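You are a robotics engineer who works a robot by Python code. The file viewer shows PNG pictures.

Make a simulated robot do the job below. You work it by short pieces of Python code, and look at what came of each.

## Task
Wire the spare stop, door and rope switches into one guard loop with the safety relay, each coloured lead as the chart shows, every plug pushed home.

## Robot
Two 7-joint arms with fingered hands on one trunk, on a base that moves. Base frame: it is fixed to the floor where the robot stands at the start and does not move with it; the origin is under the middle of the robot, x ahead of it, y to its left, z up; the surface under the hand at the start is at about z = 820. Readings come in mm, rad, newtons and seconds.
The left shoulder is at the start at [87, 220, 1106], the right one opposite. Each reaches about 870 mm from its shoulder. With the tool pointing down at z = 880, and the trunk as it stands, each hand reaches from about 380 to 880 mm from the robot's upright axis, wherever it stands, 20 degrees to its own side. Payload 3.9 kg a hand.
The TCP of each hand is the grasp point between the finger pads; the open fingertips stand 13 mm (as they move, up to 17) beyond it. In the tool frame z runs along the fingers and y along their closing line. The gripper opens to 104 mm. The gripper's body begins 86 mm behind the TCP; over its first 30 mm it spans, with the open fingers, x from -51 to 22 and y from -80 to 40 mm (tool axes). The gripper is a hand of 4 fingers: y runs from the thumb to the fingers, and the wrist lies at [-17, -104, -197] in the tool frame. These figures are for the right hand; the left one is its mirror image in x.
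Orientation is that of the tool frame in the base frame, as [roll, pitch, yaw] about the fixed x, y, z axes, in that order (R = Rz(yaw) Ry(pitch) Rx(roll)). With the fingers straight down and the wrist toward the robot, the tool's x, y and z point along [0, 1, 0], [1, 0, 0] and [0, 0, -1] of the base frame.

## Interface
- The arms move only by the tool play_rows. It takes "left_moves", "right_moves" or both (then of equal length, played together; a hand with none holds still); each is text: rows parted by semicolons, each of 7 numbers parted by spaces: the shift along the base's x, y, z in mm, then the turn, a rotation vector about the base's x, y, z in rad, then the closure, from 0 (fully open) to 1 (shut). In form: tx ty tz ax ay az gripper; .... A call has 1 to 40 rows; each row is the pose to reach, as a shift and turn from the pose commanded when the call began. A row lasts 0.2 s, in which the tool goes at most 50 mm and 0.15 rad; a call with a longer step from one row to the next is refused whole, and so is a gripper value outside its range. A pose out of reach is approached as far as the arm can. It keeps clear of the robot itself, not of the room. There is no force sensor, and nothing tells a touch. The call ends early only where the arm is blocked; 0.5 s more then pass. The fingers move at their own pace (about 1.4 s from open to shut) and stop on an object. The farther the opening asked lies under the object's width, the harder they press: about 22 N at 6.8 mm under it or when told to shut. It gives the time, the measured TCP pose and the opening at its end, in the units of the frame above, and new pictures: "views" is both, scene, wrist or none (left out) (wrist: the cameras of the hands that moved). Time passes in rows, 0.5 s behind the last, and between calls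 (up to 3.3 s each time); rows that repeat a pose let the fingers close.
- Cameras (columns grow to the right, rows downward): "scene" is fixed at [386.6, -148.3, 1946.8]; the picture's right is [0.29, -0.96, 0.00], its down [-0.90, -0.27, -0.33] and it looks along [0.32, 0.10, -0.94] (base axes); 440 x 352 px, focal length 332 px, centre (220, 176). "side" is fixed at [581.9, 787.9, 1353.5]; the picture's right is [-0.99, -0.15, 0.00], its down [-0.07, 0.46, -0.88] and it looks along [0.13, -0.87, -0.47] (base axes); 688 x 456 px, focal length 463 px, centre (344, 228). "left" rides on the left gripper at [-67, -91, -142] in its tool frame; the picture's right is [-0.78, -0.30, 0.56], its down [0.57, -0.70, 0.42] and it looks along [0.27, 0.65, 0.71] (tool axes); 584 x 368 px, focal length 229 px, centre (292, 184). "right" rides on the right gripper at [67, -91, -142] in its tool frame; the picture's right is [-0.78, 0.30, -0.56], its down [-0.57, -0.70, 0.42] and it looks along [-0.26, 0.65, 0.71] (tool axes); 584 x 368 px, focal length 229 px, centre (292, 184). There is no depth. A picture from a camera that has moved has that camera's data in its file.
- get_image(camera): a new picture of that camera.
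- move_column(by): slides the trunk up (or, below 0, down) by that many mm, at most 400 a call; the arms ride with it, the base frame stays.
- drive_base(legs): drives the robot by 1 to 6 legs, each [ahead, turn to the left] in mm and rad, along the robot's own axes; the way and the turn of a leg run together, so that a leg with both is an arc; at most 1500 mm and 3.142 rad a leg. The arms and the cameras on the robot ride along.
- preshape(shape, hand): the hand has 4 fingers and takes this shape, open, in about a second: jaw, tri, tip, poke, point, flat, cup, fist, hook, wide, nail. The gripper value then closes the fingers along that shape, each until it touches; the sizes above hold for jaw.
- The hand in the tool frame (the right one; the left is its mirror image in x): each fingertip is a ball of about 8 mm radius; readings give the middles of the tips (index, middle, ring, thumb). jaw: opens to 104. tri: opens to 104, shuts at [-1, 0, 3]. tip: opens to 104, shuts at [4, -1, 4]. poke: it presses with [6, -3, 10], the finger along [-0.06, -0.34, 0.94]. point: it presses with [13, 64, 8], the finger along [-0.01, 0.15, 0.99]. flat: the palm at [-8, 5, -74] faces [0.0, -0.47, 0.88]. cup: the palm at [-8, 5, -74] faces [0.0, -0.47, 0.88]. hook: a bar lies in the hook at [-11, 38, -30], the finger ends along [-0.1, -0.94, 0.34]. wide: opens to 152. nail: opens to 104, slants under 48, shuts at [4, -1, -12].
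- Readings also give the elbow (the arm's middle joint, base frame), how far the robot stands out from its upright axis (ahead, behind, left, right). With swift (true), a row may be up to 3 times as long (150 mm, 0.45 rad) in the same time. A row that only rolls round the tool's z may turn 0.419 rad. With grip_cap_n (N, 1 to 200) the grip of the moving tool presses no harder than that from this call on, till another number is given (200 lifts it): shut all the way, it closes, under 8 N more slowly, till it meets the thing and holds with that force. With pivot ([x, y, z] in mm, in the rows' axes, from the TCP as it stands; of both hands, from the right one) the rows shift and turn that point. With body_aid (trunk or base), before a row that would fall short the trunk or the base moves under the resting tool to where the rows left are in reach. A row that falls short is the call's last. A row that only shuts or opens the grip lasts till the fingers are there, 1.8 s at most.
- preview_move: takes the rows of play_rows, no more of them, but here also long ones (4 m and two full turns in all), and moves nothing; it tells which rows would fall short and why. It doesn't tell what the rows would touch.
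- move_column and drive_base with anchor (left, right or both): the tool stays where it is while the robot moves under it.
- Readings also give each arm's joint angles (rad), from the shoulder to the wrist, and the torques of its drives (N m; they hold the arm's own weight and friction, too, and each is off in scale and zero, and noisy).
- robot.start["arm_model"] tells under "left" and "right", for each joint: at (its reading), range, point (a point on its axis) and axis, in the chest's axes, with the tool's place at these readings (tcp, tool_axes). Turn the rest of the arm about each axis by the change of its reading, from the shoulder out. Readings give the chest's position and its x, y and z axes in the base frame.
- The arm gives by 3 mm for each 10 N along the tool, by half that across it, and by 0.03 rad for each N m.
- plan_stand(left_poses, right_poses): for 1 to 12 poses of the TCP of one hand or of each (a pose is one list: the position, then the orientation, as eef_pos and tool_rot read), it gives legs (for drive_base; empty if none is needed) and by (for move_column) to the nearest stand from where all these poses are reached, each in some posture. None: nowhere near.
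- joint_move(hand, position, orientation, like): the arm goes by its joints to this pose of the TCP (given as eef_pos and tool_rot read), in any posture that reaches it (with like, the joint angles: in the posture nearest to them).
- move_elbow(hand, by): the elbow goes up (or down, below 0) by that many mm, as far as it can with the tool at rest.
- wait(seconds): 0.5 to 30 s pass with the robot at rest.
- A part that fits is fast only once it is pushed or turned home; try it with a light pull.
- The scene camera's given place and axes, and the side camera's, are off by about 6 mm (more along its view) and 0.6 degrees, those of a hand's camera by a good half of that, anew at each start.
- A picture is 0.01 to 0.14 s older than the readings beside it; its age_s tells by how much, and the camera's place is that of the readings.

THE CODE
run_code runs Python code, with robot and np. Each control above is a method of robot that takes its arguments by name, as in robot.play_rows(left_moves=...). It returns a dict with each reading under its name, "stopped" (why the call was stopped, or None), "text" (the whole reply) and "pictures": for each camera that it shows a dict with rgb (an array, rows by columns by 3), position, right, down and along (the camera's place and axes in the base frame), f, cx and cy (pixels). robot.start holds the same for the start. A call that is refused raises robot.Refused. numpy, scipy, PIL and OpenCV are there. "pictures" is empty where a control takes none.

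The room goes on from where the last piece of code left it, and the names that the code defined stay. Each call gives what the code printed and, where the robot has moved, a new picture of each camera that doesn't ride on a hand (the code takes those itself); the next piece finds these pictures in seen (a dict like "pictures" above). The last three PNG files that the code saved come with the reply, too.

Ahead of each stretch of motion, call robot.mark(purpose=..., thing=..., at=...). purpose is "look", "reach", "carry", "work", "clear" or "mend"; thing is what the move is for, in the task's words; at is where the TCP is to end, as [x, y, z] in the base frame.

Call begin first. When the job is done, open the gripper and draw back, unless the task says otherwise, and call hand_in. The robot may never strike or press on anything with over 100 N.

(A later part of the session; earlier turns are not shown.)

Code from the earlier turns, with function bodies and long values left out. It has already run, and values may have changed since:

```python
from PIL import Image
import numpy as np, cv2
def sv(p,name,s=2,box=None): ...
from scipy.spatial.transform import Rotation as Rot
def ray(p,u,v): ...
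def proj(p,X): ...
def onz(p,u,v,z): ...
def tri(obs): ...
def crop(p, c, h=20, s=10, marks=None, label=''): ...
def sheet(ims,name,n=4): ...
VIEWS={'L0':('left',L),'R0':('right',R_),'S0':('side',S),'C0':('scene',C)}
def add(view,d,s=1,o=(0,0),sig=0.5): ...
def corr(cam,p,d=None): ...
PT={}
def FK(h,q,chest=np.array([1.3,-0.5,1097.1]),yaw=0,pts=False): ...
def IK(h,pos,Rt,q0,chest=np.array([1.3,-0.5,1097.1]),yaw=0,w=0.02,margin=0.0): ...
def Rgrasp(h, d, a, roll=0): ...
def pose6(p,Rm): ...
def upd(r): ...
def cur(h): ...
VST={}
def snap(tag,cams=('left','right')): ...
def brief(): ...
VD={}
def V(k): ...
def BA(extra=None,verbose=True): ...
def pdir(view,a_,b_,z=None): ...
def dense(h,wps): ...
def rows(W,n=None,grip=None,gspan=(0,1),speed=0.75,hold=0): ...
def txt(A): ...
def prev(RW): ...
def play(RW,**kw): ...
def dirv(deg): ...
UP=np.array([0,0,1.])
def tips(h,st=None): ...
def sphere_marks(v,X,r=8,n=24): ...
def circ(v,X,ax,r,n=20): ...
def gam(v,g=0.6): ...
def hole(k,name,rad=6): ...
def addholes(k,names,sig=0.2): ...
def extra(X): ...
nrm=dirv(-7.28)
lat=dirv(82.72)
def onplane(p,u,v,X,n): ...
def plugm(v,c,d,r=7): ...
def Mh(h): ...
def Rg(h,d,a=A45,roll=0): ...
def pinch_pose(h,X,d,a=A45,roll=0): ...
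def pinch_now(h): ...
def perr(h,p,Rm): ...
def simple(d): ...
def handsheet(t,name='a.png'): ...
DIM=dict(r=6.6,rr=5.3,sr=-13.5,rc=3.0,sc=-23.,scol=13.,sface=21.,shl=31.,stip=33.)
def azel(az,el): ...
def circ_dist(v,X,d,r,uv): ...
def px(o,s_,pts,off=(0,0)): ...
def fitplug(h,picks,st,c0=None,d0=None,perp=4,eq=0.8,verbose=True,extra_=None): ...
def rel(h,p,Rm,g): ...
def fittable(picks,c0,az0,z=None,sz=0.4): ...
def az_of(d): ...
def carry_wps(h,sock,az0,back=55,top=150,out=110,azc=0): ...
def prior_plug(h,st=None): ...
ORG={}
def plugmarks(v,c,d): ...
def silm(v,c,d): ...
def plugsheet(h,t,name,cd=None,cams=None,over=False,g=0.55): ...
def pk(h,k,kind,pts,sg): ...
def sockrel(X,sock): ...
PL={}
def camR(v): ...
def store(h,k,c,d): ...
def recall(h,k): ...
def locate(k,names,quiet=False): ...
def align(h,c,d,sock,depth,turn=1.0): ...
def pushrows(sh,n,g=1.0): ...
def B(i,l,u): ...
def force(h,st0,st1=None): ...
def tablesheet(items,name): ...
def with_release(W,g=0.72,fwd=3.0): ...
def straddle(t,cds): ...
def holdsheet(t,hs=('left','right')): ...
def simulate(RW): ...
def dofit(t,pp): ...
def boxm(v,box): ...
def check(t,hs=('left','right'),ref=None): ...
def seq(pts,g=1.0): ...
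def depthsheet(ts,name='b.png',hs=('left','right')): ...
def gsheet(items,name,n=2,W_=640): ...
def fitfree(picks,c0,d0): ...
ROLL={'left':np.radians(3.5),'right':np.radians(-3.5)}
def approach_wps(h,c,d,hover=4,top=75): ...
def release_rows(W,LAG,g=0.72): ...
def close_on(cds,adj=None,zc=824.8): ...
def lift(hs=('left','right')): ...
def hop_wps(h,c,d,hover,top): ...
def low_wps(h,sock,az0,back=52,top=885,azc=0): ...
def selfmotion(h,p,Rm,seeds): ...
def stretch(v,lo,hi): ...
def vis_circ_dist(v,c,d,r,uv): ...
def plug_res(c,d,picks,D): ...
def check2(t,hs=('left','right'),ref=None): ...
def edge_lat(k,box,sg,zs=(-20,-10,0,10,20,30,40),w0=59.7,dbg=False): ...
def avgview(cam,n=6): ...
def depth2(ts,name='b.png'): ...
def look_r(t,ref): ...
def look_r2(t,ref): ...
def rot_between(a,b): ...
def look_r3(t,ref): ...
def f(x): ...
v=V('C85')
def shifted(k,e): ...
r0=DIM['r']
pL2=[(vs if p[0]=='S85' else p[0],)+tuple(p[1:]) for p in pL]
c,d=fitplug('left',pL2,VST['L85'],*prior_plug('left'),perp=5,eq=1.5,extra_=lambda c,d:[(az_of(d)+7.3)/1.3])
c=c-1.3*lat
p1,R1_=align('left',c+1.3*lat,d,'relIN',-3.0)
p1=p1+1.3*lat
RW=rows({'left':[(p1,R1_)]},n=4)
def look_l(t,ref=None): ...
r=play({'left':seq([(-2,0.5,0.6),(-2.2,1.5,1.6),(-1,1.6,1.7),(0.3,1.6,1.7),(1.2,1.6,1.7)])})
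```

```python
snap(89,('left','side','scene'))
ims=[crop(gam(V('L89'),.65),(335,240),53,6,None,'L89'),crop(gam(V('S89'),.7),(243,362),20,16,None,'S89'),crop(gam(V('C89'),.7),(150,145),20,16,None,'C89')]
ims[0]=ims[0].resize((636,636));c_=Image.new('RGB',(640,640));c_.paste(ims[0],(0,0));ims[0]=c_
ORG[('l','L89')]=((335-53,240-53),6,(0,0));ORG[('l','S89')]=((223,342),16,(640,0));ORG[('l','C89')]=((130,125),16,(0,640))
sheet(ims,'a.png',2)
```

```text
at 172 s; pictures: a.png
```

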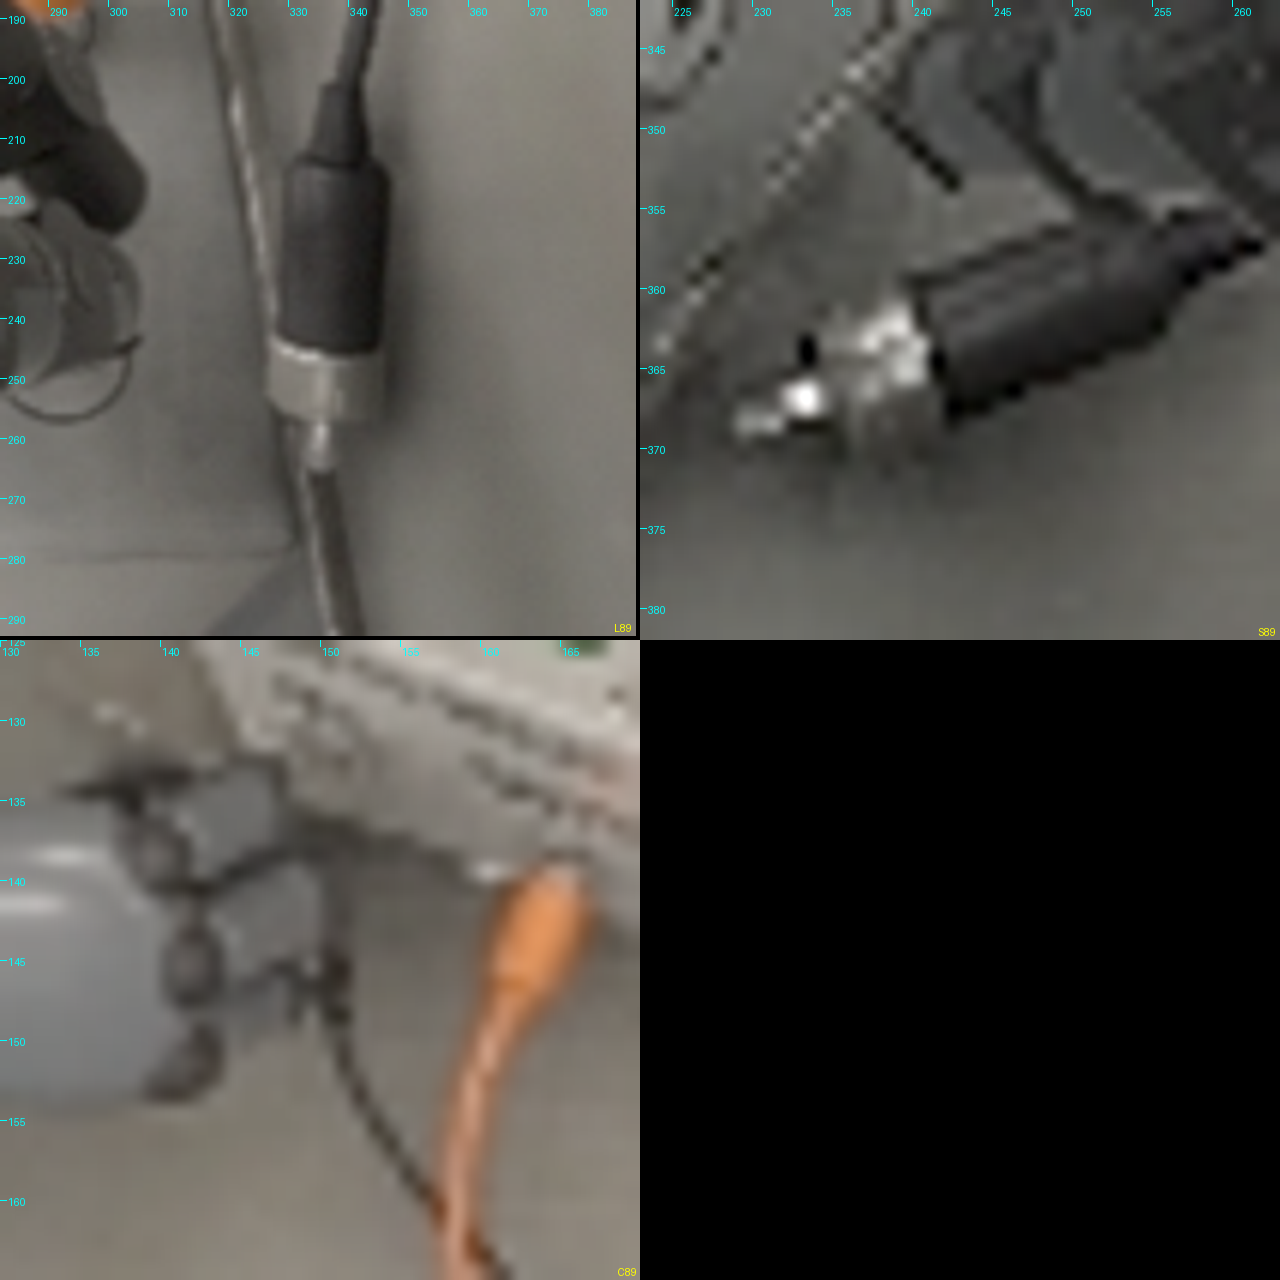

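```python
pl=[pk('l','L89','sil',[(284,190),(280,260),(274,325),(390,190),(386,260),(381,335)],0.5),pk('l','L89','col',[(300,345),(335,352),(365,351)],0.6),pk('l','L89','stip',[(320,472)],0.8),pk('l','L89',-22.2,[(342,85)],1.0),
    pk('l','S89','sil',[(930,272),(1000,246),(1060,226),(965,418),(1060,380),(1140,345)],0.5),pk('l','S89','col',[(925,320),(945,385)],0.6),pk('l','S89','stip',[(730,425)],0.8)]
DIM['r']=6.9;cbl,dbl=fittable(pl,PT['relIN']+B(-33,2,-32),41,z=827.8,sz=0.8);DIM['r']=r0;print(sockrel(cbl,'relIN'),sockrel(cbl+31.6*dbl,'relIN'))
ims=[]
for k in('C83','C84'):
    v=V(k);pn=PT['relIN']+B(-55.5,-5,-30)
    m=[proj(v,PT['relIN']+B(i,l,z)) for z in(20,45) for i in(0,-20) for l in range(-50,31,10)]
    ims.append(crop(gam(v,.7),(148,145),20,16,m,k))
v=V('S84');ims.append(crop(gam(v,.7),(258,335),40,8,None,'S84'))
v=V('L84');ims.append(crop(gam(v,.7),(240,220),106,3,None,'L84'))
sheet(ims,'a.png',2)
print(VST['L84']['left_fingertips'],VST['L83']['left_fingertips'],VST['L84']['stands out'])
```

```text
c [809.81 271.9  827.62] az 40.5 cost 2.1 [-0.1 -0.   0.8  0.2  0.3  0.2 -0.6 -0.3 -0.1 -0.  -1.   0.1 -1.2  0.4  0.1 -0.3  0.   0.1 -0.1 -0.3 -0.1  0.4  0.6 -0.2]
[-34.51  -0.69 -31.77] [-13.25  22.69 -31.77]
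Traceback (most recent call last):
  File "code157", line 6, in <module>
    v=V(k);pn=PT['relIN']+B(-55.5,-5,-30)
  File "code11", line 8, in V
    cam,p=VIEWS[k];return corr(cam,p,DEL[cam]+VD.get(k,0))
          ~~~~~^^^
KeyError: 'C84'
at 172 s; pictures: none, as the robot has not moved
```

```python
ims=[]
for k in('C83','C89'):
    v=V(k)
    m=[proj(v,PT['relIN']+B(i,l,z)) for z in(45,) for i in(0,-20) for l in range(-50,41,10)]
    ims.append(crop(gam(v,.7),(148,145),20,16,m,k))
v=V('S83');ims.append(crop(gam(v,.7),(258,335),40,8,None,'S83'))
v=V('S89');ims.append(crop(gam(v,.7),(258,325),40,8,None,'S89'))
sheet(ims,'a.png',2)
print(VST['L83']['left_fingertips'],VST['L89']['left_fingertips'])
for k in('L83','L89'):
    st=VST[k];p=np.array(st['left_eef_pos']);Rm=Rot.from_euler('xyz',st['left_tool_rot']).as_matrix()
    print(k,[sockrel(p+Rm@np.array(f),'relIN').round() for f in st['left_fingertips']])
```

```text
[[-9.4, 21.5, 3.6], [10.1, -3.5, -46.3], [30.2, -7.0, -54.9], [0.2, -23.9, 3.4]] [[-7.5, 7.2, 5.1], [10.7, -2.5, -46.2], [29.8, -7.3, -54.1], [0.5, -5.6, 2.8]]
L83 [array([-40., -17., -28.]), array([-78., -17.,  17.]), array([-79.,  -6.,  36.]), array([-75.,  14., -28.])]
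L89 [array([-37.,  -7.,   0.]), array([-64.,   8.,  46.]), array([-58.,  18.,  63.]), array([-35.,   7.,   5.])]
at 172 s; pictures: a.png
```

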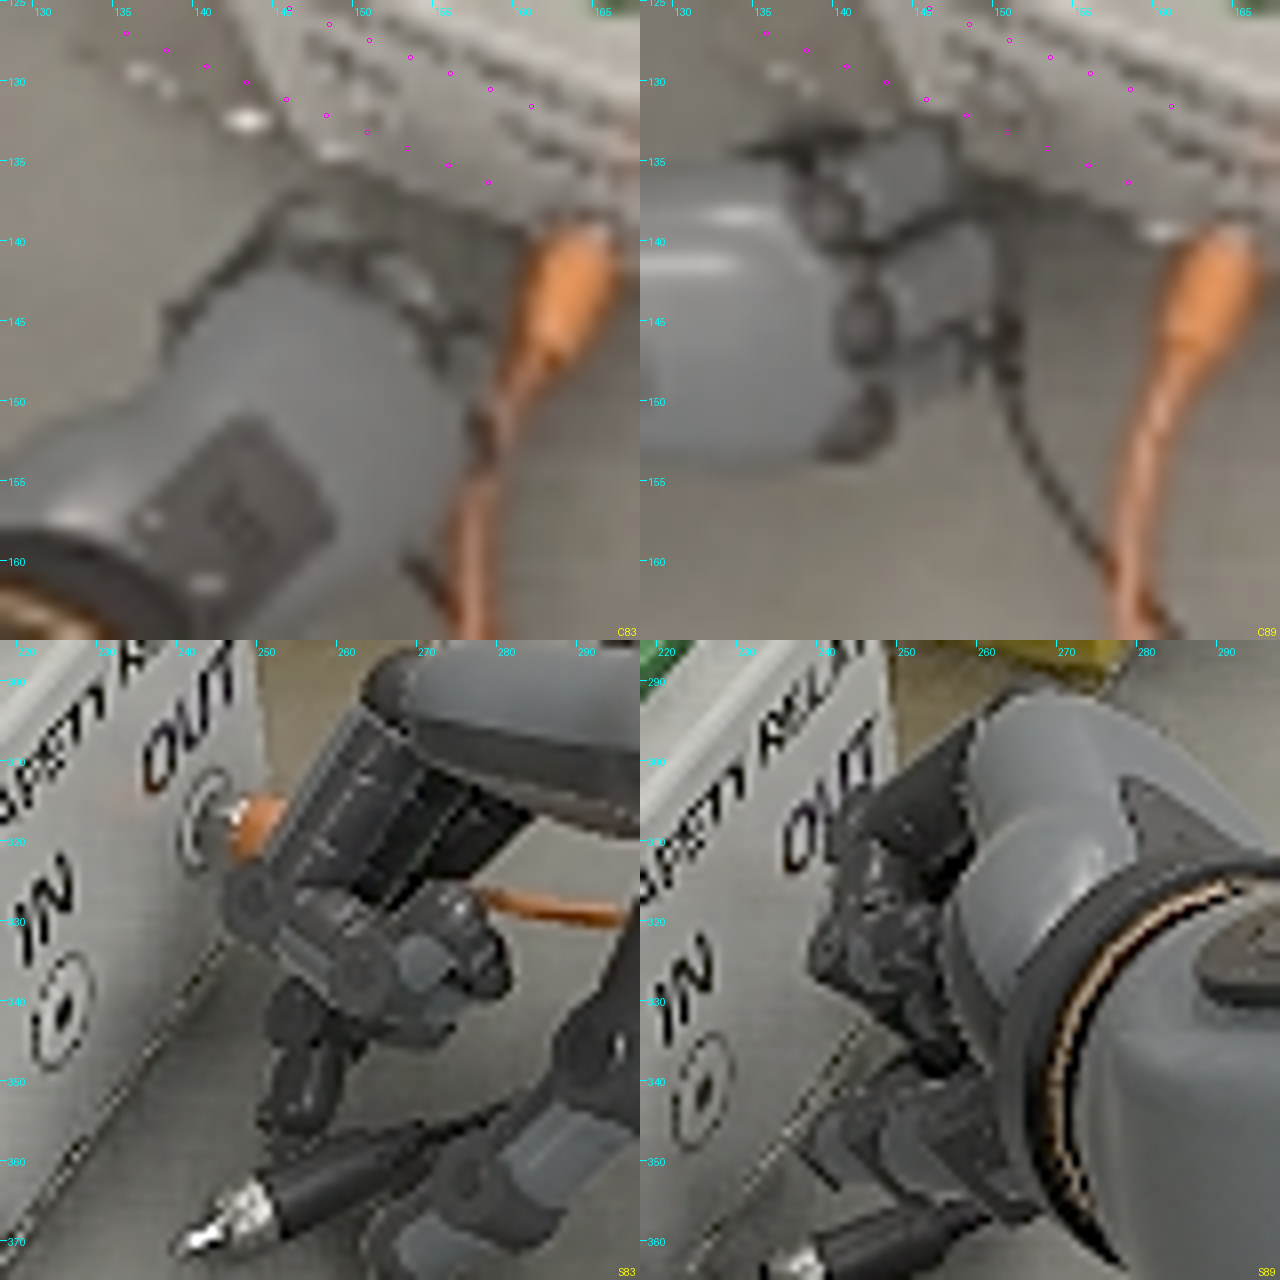

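```python
perp_l=np.cross(UP,dbl)
g=cbl-5.5*dbl+3.5*perp_l;g[2]=833.3;azh=36.5
X1=g.copy();X1[2]=856;X2=g.copy();X2[2]=845
print(sockrel(g,'relIN'))
Xr=PT['relIN']+B(-80,-195,62);Xr0=pinch_now('right');Xrm=(Xr+Xr0)/2-25*nrm+10*UP
W={'left':[pinch_pose('left',X1,dirv(17),roll=ROLL['left']*.6),pinch_pose('left',X2,dirv(azh-1),roll=ROLL['left']),pinch_pose('left',g,dirv(azh),roll=ROLL['left'])],
   'right':[pinch_pose('right',Xrm,dirv(-12)),pinch_pose('right',Xr,dirv(-14))]}
RW=rows(W,n=15,grip={'left':0.755,'right':0.72},gspan=(0,0.15));prev(RW);simulate(RW)
p,Rm=W['right'][-1];cam=p+Rm@np.array([67,-91,-142.]);e=Rm.T@(PT['relIN']-cam)
print('cam',sockrel(cam,'relIN').round(),'px',292+229*(e@[-.78,.30,-.56])/(e@[-.26,.65,.71]),184+229*(e@[-.57,-.70,.42])/(e@[-.26,.65,.71]),'dist',e@[-.26,.65,.71])
```

```text
[-40.8   -2.41 -26.09]
15 rows: every row is in reach
left fingertips at the last pose, as now bent (base frame): [[807.0, 264.0, 833.0], [779.0, 260.0, 879.0], [780.0, 271.0, 898.0], [800.0, 276.0, 837.0]]
right fingertips at the last pose, as now bent (base frame): [[747.0, 106.0, 922.0], [715.0, 82.0, 966.0], [720.0, 72.0, 984.0], [735.0, 62.0, 920.0]]
left elbow min z 1053.0 at [ 337.  445. 1053.] end [ 378.  454. 1132.] q end [ 0.89  1.19 -1.51  1.63 -0.33 -0.54  1.11] err 0.0
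right elbow min z 1049.0 at [ 447. -316. 1049.] end [ 447. -316. 1049.] q end [ 0.92  0.56 -1.28  1.77 -0.03 -0.88  0.45] err 0.0
wrists min dist 281.0
cam [-247. -254.  103.] px 264.66831578334177 125.23923506700613 dist 355.3834407209621
at 172 s; pictures: scene, side
```

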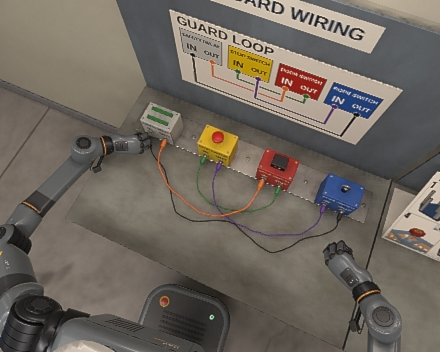

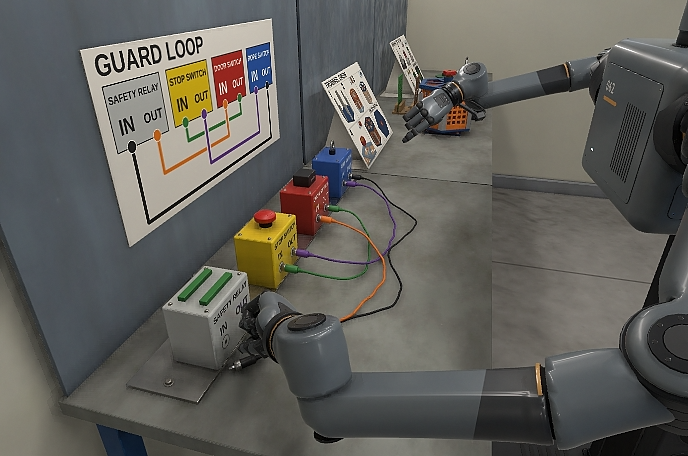

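```python
Xr=PT['relIN']+B(-78,-215,62);Xrm=(Xr+Xr0)/2-25*nrm+10*UP
W['right']=[pinch_pose('right',Xrm,dirv(-16)),pinch_pose('right',Xr,dirv(-21))]
RW=rows(W,n=15,grip={'left':0.755,'right':0.72},gspan=(0,0.15));prev(RW)
robot.mark(purpose='mend',thing='fallen black plug: straddle its barrel',at=[float(x) for x in W['left'][-1][0]])
r=play(RW,grip_cap_n=6);print(r['stopped'],perr('left',*W['left'][-1]))
snap(90,('left','side','right'))
i_,t_=tips('left');print(sockrel(i_,'relIN'),sockrel(t_,'relIN'),sockrel(pinch_now('left'),'relIN'),np.linalg.norm(i_-t_))
gsheet([('l','L90',cbl-5*dbl,32,(cbl,dbl)),('l','S90',cbl,26,(cbl,dbl)),('l','R90',PT['relIN']+B(-20,-20,-10),53,None)],'a.png')
```

```text
15 rows: every row is in reach
left fingertips at the last pose, as now bent (base frame): [[807.0, 264.0, 833.0], [779.0, 260.0, 879.0], [780.0, 271.0, 898.0], [800.0, 276.0, 837.0]]
right fingertips at the last pose, as now bent (base frame): [[749.0, 85.0, 922.0], [714.0, 65.0, 966.0], [718.0, 54.0, 984.0], [732.0, 43.0, 920.0]]
None (array([-0.2 ,  0.07,  0.77]), array([-9.2, -5.2, -5.8]))
[-27.82 -16.87 -26.35] [-57.36  13.07 -25.23] [-40.98  -2.42 -25.32] 42.068872102779224
at 177 s; pictures: scene, side, a.png
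```

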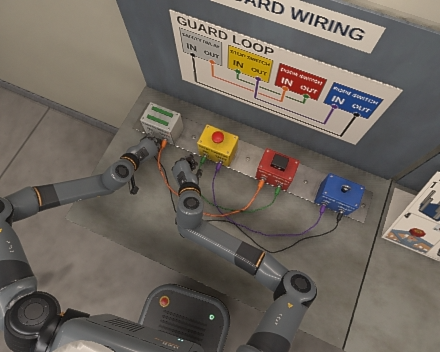

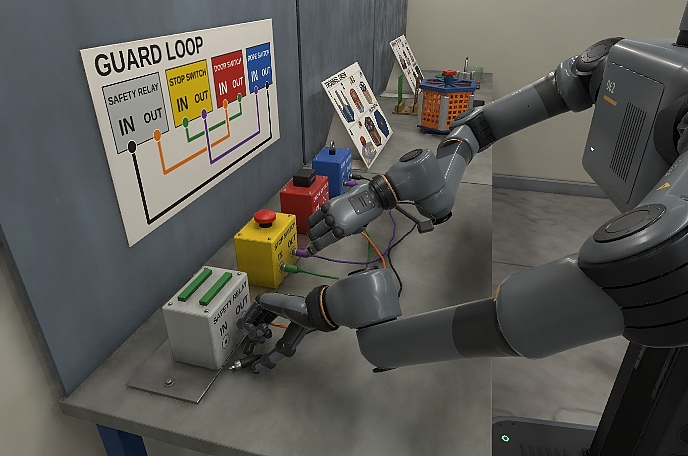

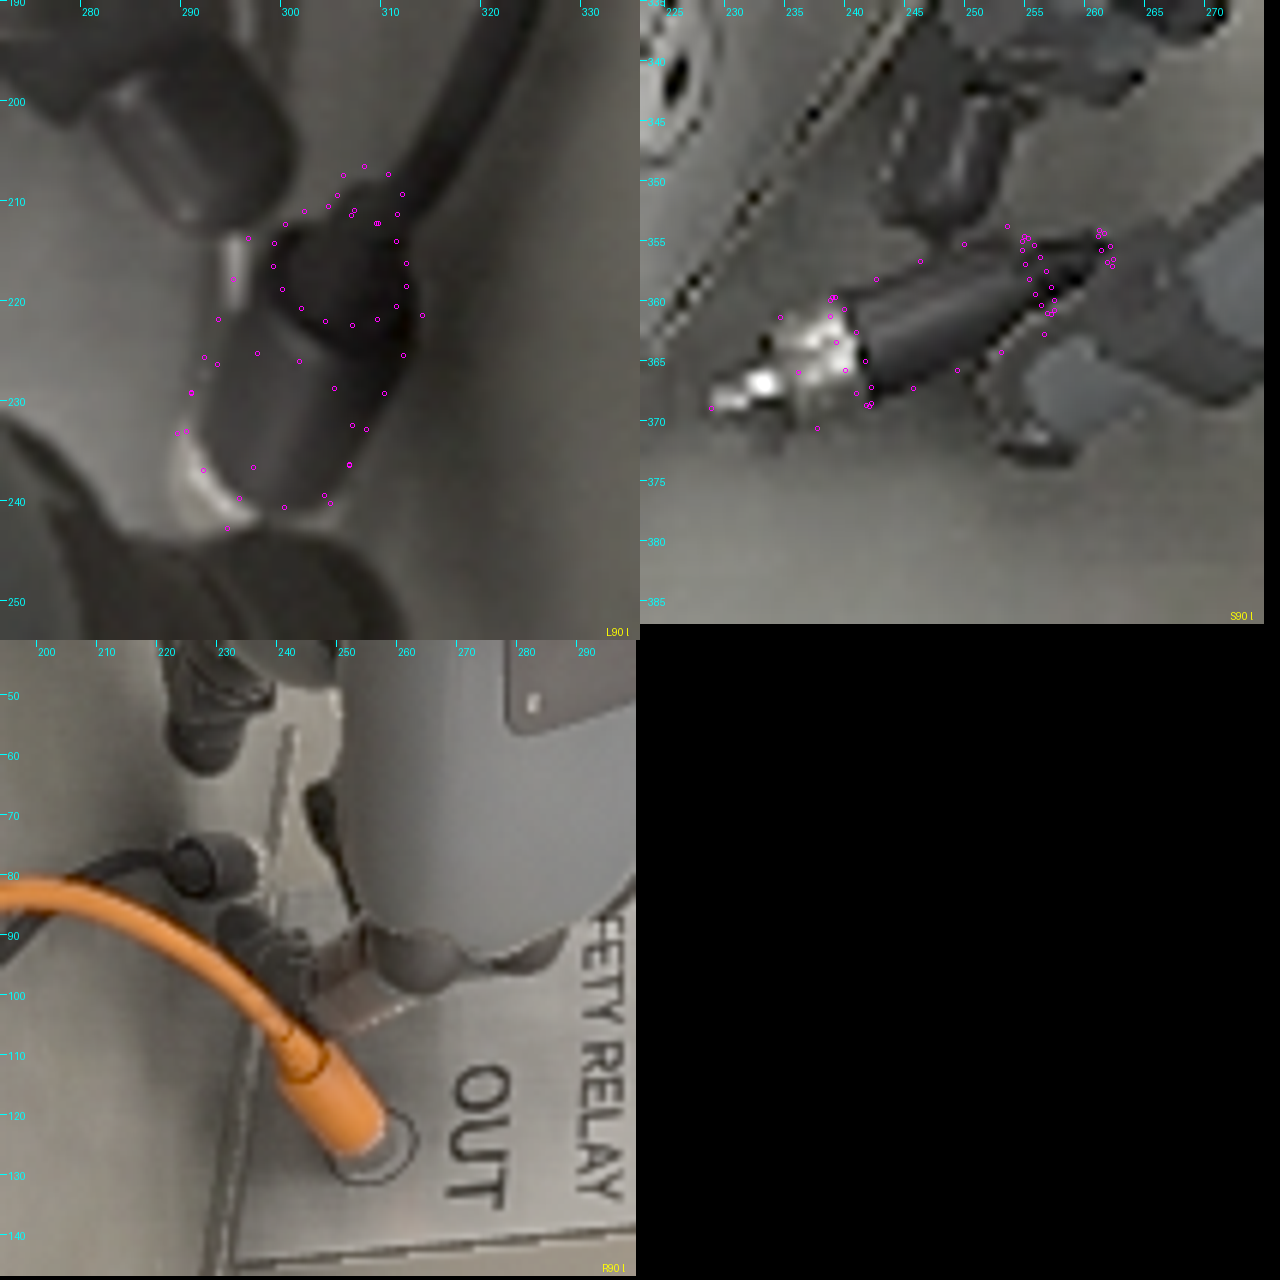

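```python
robot.mark(purpose='mend',thing='fallen black plug: pinch',at=[float(x) for x in cbl])
close_on({'left':(cbl,dirv(39))},{'left':-1.2*dbl+1.3*perp_l},824.6)
snap(91,('left','side','right'));i_,t_=tips('left');print(sockrel(i_,'relIN'),sockrel(t_,'relIN'),np.linalg.norm(i_-t_),force('left',VST['L90']))
ims=[crop(gam(V('L91'),.5),(299,224),16,20,None,'L91'),crop(gam(V('R91'),.6),(232,78),20,16,None,'R91')]
sheet(ims,'a.png',2)
```

```text
left [ 1.38 -1.8  -9.47  0.01  0.01  0.05  0.8 ]
[-29.39 -14.62 -31.49] [-49.44   5.68 -28.83] 28.653272064460676 [ 0.6 -1.5 -7.3]
at 178 s; pictures: scene, side, a.png
```

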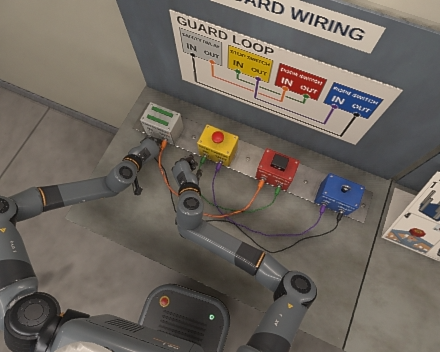

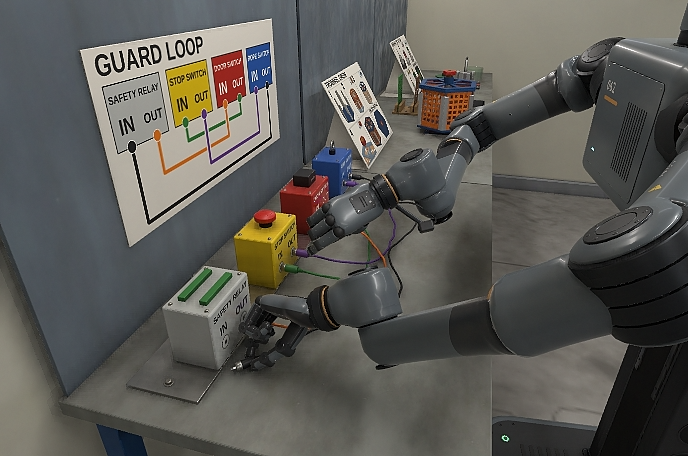

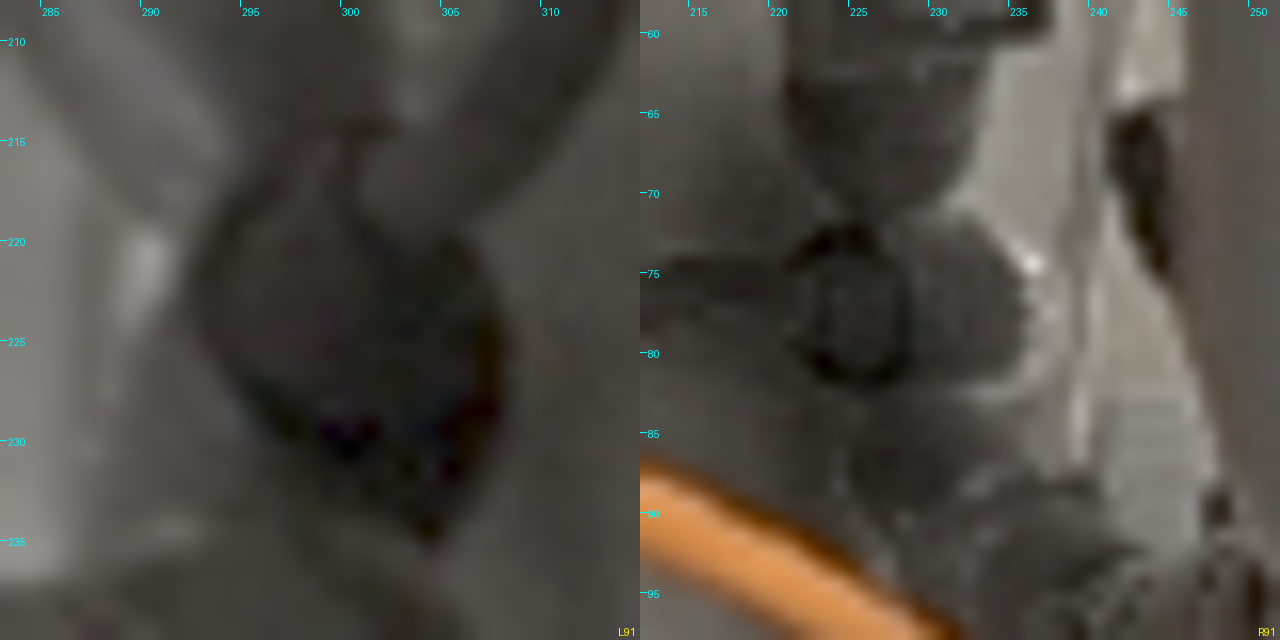

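```python
robot.mark(purpose='carry',thing='black plug: lift',at=[float(x) for x in cur('left')[0]+6*UP])
r=play({'left':seq([(0,0,3),(-1.5,1,6.5),(-4,2.5,10)])});
r=play({'left':seq([(-1.5,1,0.5),(-3,2,1),(-4,2.5,1.5)])},grip_cap_n=15);print(r['stopped'])
snap(92,('left','side','right'));i_,t_=tips('left');print(sockrel(i_,'relIN'),sockrel(t_,'relIN'),np.linalg.norm(i_-t_),force('left',VST['L90']))
ims=[crop(gam(V('L92'),.5),(299,224),16,20,None,'L92'),crop(gam(V('R92'),.6),proj(V('R92'),pinch_now('left')),20,16,None,'R92')]
sheet(ims,'a.png',2)
```

```text
None
[-39.17  -8.51 -23.83] [-56.94  10.64 -19.91] 26.419121862772045 [-1.5  1.5  0.9]
at 180 s; pictures: scene, side, a.png
```

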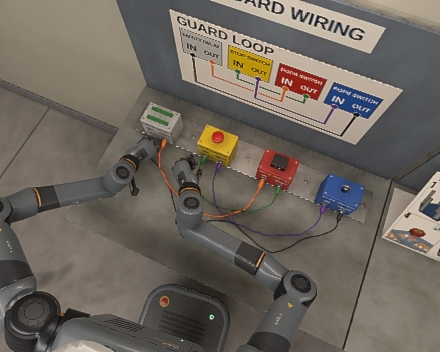

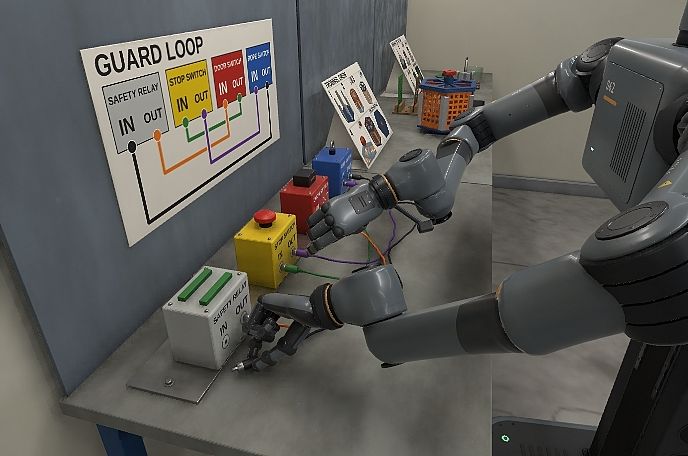

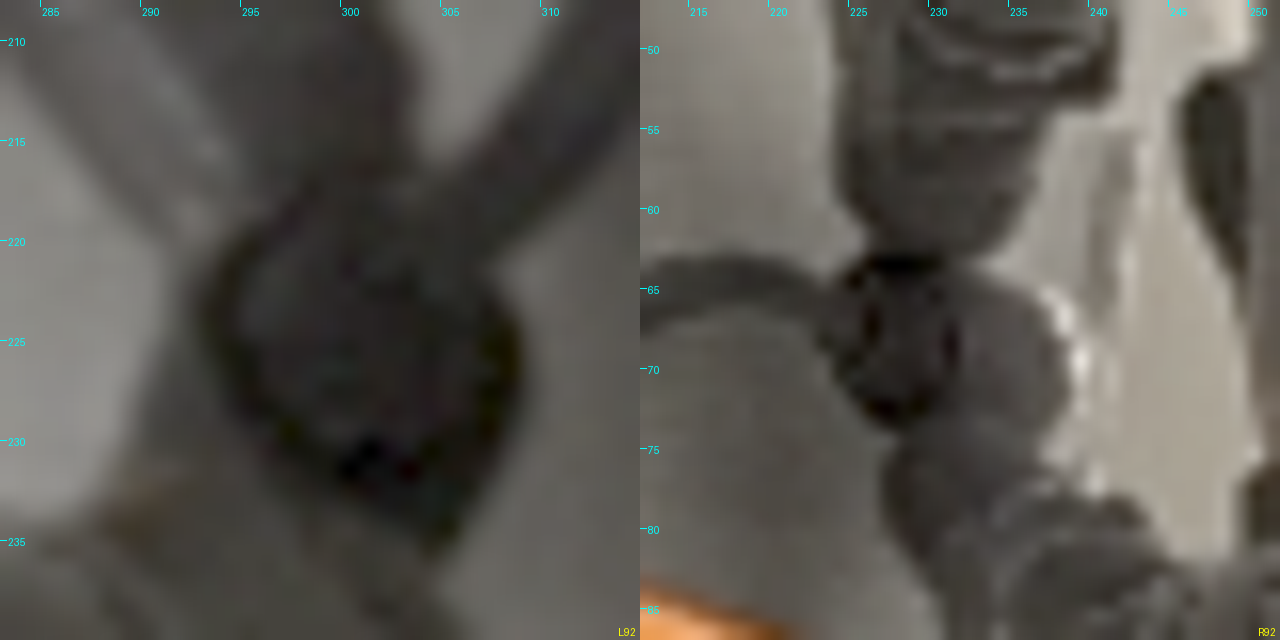

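```python
Xb=PT['relIN']+B(-53,1,-7);Xc=PT['relIN']+B(-51,0,2)
W={'left':[pinch_pose('left',Xb,dirv(17),roll=ROLL['left']*.5),pinch_pose('left',Xc,azel(np.radians(-6.5),np.radians(2)))]}
RW=rows(W,n=12)
robot.mark(purpose='carry',thing='black plug to relay IN',at=[float(x) for x in W['left'][-1][0]])
r=play(RW);print(r['stopped'],perr('left',*W['left'][-1]))
snap(93,('left','side','right'));i_,t_=tips('left');print(sockrel(i_,'relIN'),sockrel(t_,'relIN'),np.linalg.norm(i_-t_))
locate('R93',['relIN']);c_,d_=prior_plug('left')
v=V('L93');cc=(PT['relIN']+PT['relOUT'])/2
gsheet([('l','L93',c_-9*d_,16,None),('l','S93',PT['relIN']-18*nrm,16,None),('l','R93',PT['relIN']-14*nrm,16,None)],'a.png')
sheet([crop(stretch(v,30,150),proj(v,cc+B(0,60,-16)),21,10,[proj(v,cc+B(0,60,z)) for z in np.arange(-32,20,4)],'edge'),crop(gam(V('R93'),.7),proj(V('R93'),PT['relIN']),14,15,circ(V('R93'),PT['relIN'],nrm,10.5,16)+[proj(V('R93'),PT['relIN']-s_*nrm) for s_ in(0,5,10,15,20)],'R93')],'b.png',2)
```

```text
None (array([0.01, 1.3 , 0.24]), array([1.5, 2.5, 1.2]))
[-52.66 -10.16   2.78] [-52.24  14.61   3.55] 24.78326047960599
  R93 relIN [-0.6  0.6] 66; -> [ 0.3 -0.3 -0.1  1.   1.1  0.6]
at 183 s; pictures: scene, side, a.png, b.png
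```

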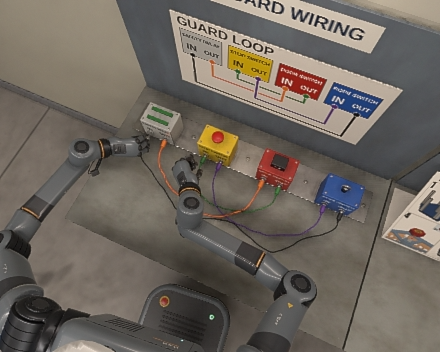

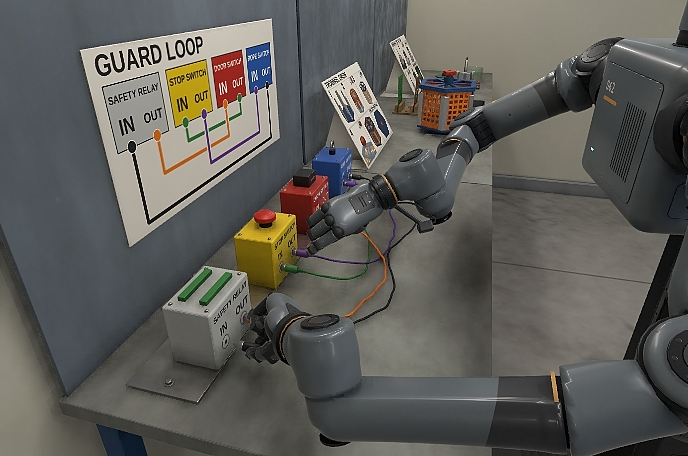

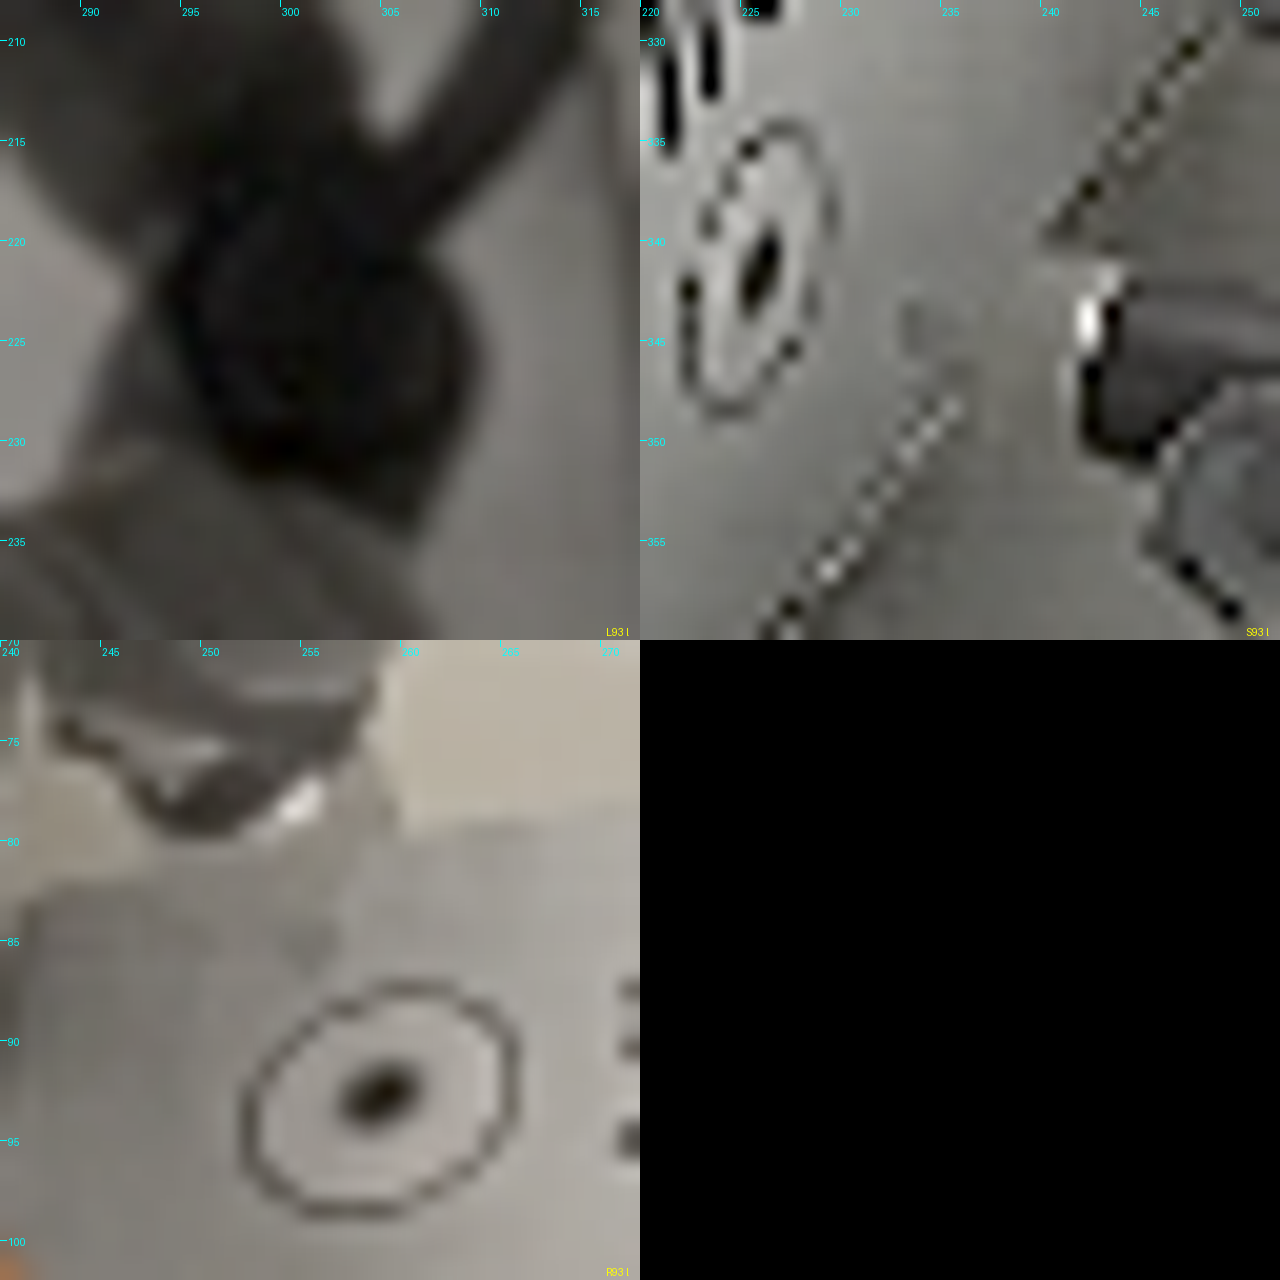

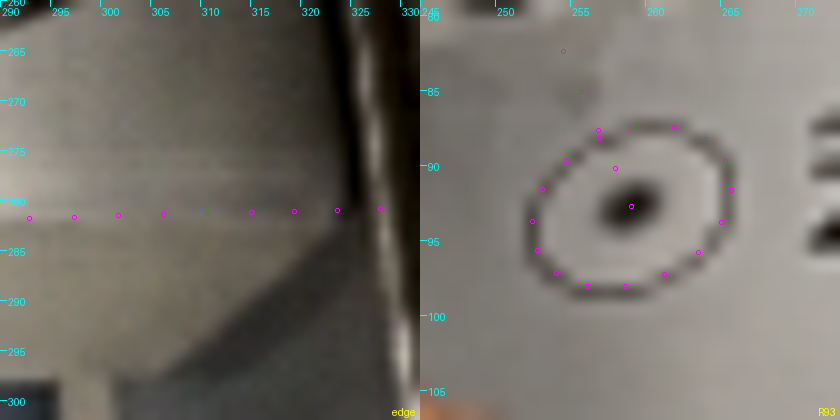

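```python
def avgsnap(t,cams=('side','right'),n=5):
    for cam in cams:
        k={'side':'S','right':'R','left':'L','scene':'C'}[cam]+str(t);A_=avgview(cam,n)
        VIEWS[k][1]['rgb']=((A_*n+VIEWS[k][1]['rgb'])/(n+1)).round().astype(np.uint8)
avgsnap(93)
def pinsheet(t,cd=None,name='a.png',s0=12):
    X=PT['relIN'];ims=[]
    for j,(k,lo,hi) in enumerate((('S',55,135),('R',75,165))):
        v=V(k+str(t));uv=proj(v,X-s0*nrm);ORG[('p',k+str(t))]=((int(round(uv[0]))-13,int(round(uv[1]))-13),24,(j*624,0))
        ims.append(crop(stretch(v,lo,hi),uv,13,24,plugmarks(v,*cd) if cd else [proj(v,X-s_*nrm) for s_ in(0,5,10,15,20,25)],k+str(t)))
    sheet(ims,name,2)
pinsheet(93,s0=15)
```

```text
at 183 s; pictures: a.png
```

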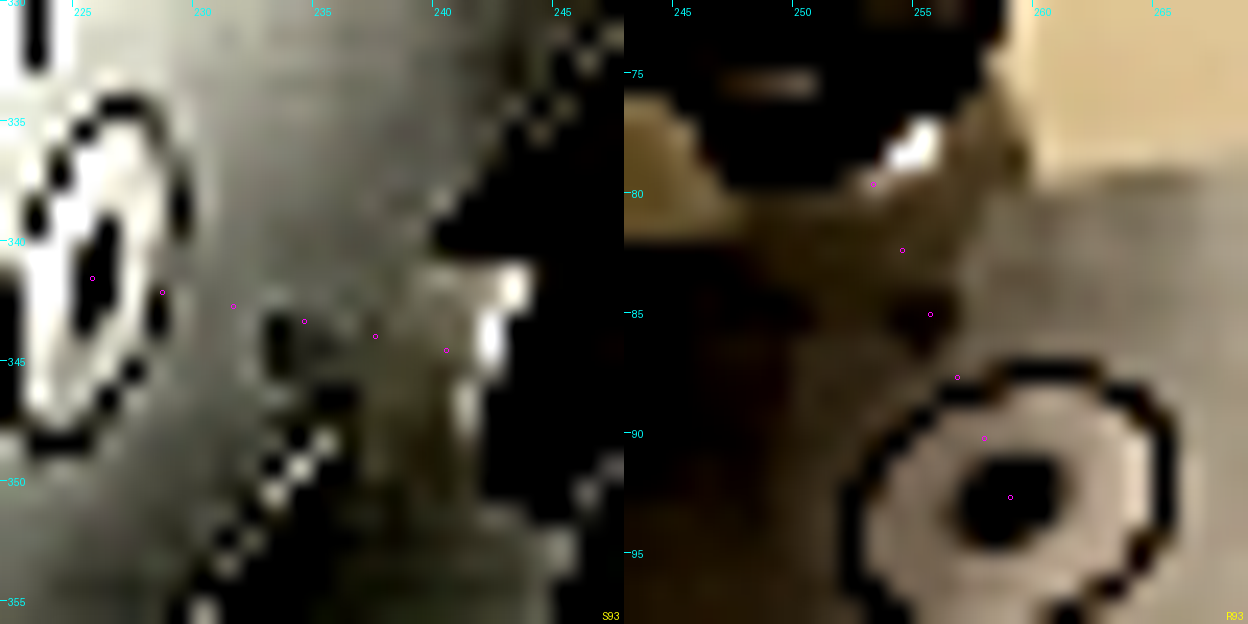

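```python
pL=[pk('l','L93','ring',[(180,290),(195,380),(245,450),(310,470),(400,445)],0.8),
    pk('l','L93','sil',[(120,330),(95,400),(68,475),(472,420),(445,480),(420,530)],0.5),
    pk('l','S93','sil',[(1150,283),(1230,290),(1105,462),(1140,472)],0.5),pk('l','S93','col',[(1082,400),(1098,330)],0.6),pk('p','S93','stip',[(264,343)],0.4),
    pk('p','R93','stip',[(930,355)],0.4),pk('l','R93','col',[(215,840),(265,815),(300,775)],0.6)]
DIM['r']=6.9;c,d=fitplug('left',pL,VST['L93'],*prior_plug('left'),perp=6,eq=1.5);DIM['r']=r0
store('left','L93',c,d);PL['left']=(c,d);print('tip',sockrel(c+31.6*d,'relIN'),'rear',sockrel(c-13*d,'relIN'))
pinsheet(93,(c,d),s0=15)
```

```text
left c [800.84 275.75 860.01] az,el [-9.82 -3.55] +- [1.   0.85] tip [831.92 270.36 858.05] +- [0.46 0.68 0.56]
   pinch at s -8.7 off axis [ 0.1  -0.16  2.01] cost 6.6 / 27 perp 1.7 res [-0.4 -0.7  0.3  0.4  0.3 -0.2  0.4  1.1 -0.3 -0.3 -0.6 -1.1 -0.3  0.6  0.9 -1.3 -1.5  0.1 -0.7 -0.6 -1.2  1.4  0.1 -1.2  0.1  0.3 -1.2]
tip [-12.38   0.59  -1.34] rear [-56.85   2.57   1.42]
at 183 s; pictures: a.png
```

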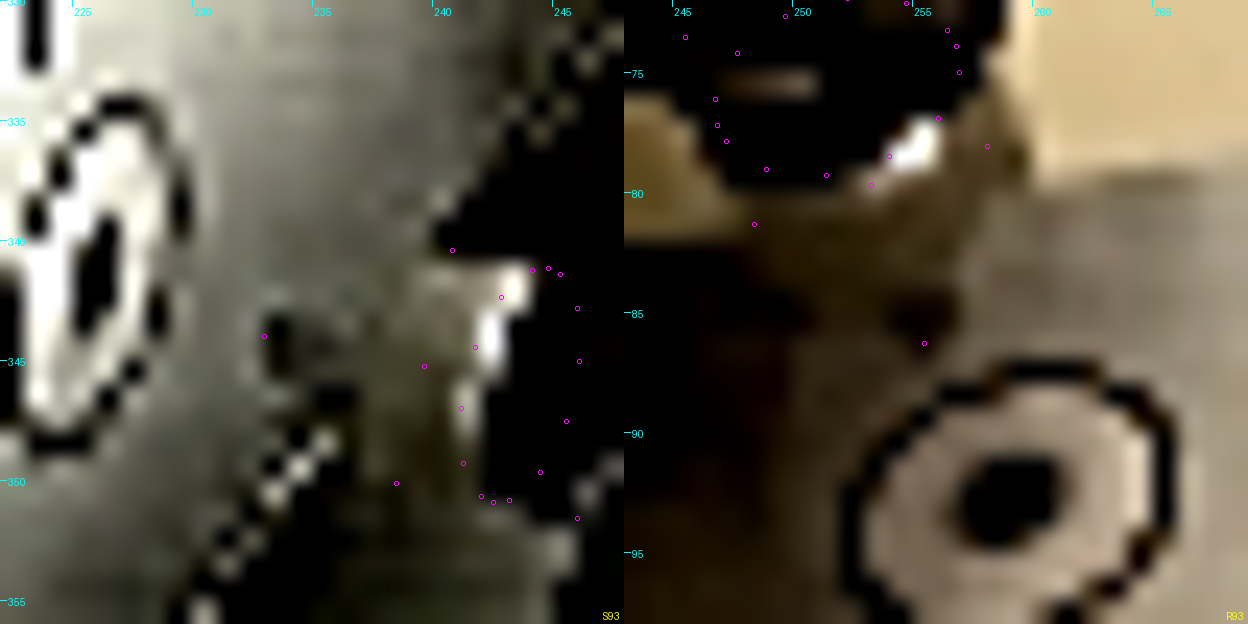

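```python
p1,R1_=align('left',c,d,'relIN',-3.0,turn=0.9)
RW=rows({'left':[(p1,R1_)]},n=4);print(RW['left'][-1].round(3))
robot.mark(purpose='carry',thing='black plug to relay IN',at=[float(x) for x in p1])
r=play(RW);print(r['stopped'])
def look_l2(t,ref=None,s0=9):
    snap(t,('left','side','right'));avgsnap(t,n=3);i_,t_=tips('left');c,d=recall('left','L%d'%t);X=PT['relIN']
    VD['R%d'%t]=VD['R93']
    print('tip',sockrel(c+31.6*d,'relIN'),'rear',sockrel(c-13*d,'relIN'),'fingers',sockrel(i_,'relIN'),sockrel(t_,'relIN'),np.linalg.norm(i_-t_).round(1),'F',force('left',VST[ref]) if ref else '')
    ims=[]
    for tt in(t-1,t):
        v=V('L%d'%tt);ims.append(crop(gam(v,.5),(299,224),13,16,[proj(v,X-s_*nrm) for s_ in(20,30,40,50,60)],'L%d'%tt))
        for k,lo,hi in(('S',15,140),('R',40,165)):
            v=V(k+str(tt));ims.append(crop(stretch(v,lo,hi),proj(v,X-s0*nrm),13,16,circ(v,X-8.6*nrm,nrm,7,14)+circ(v,X,nrm,10.5,12)+[proj(v,X-s_*nrm) for s_ in(0,5,15,20,25)],k+str(tt)))
    sheet(ims,'a.png',3)
look_l2(94)
pinsheet(94,name='b.png',s0=8)
```

```text
[ 8.55 -3.27 -0.85 -0.01 -0.06  0.04  1.  ]
None
tip [-4.21 -0.57 -0.81] rear [-48.81  -0.48  -0.62] fingers [-42.57 -14.04   0.59] [-43.27  10.72   1.43] 24.8 F
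at 185 s; pictures: scene, side, a.png, b.png
```

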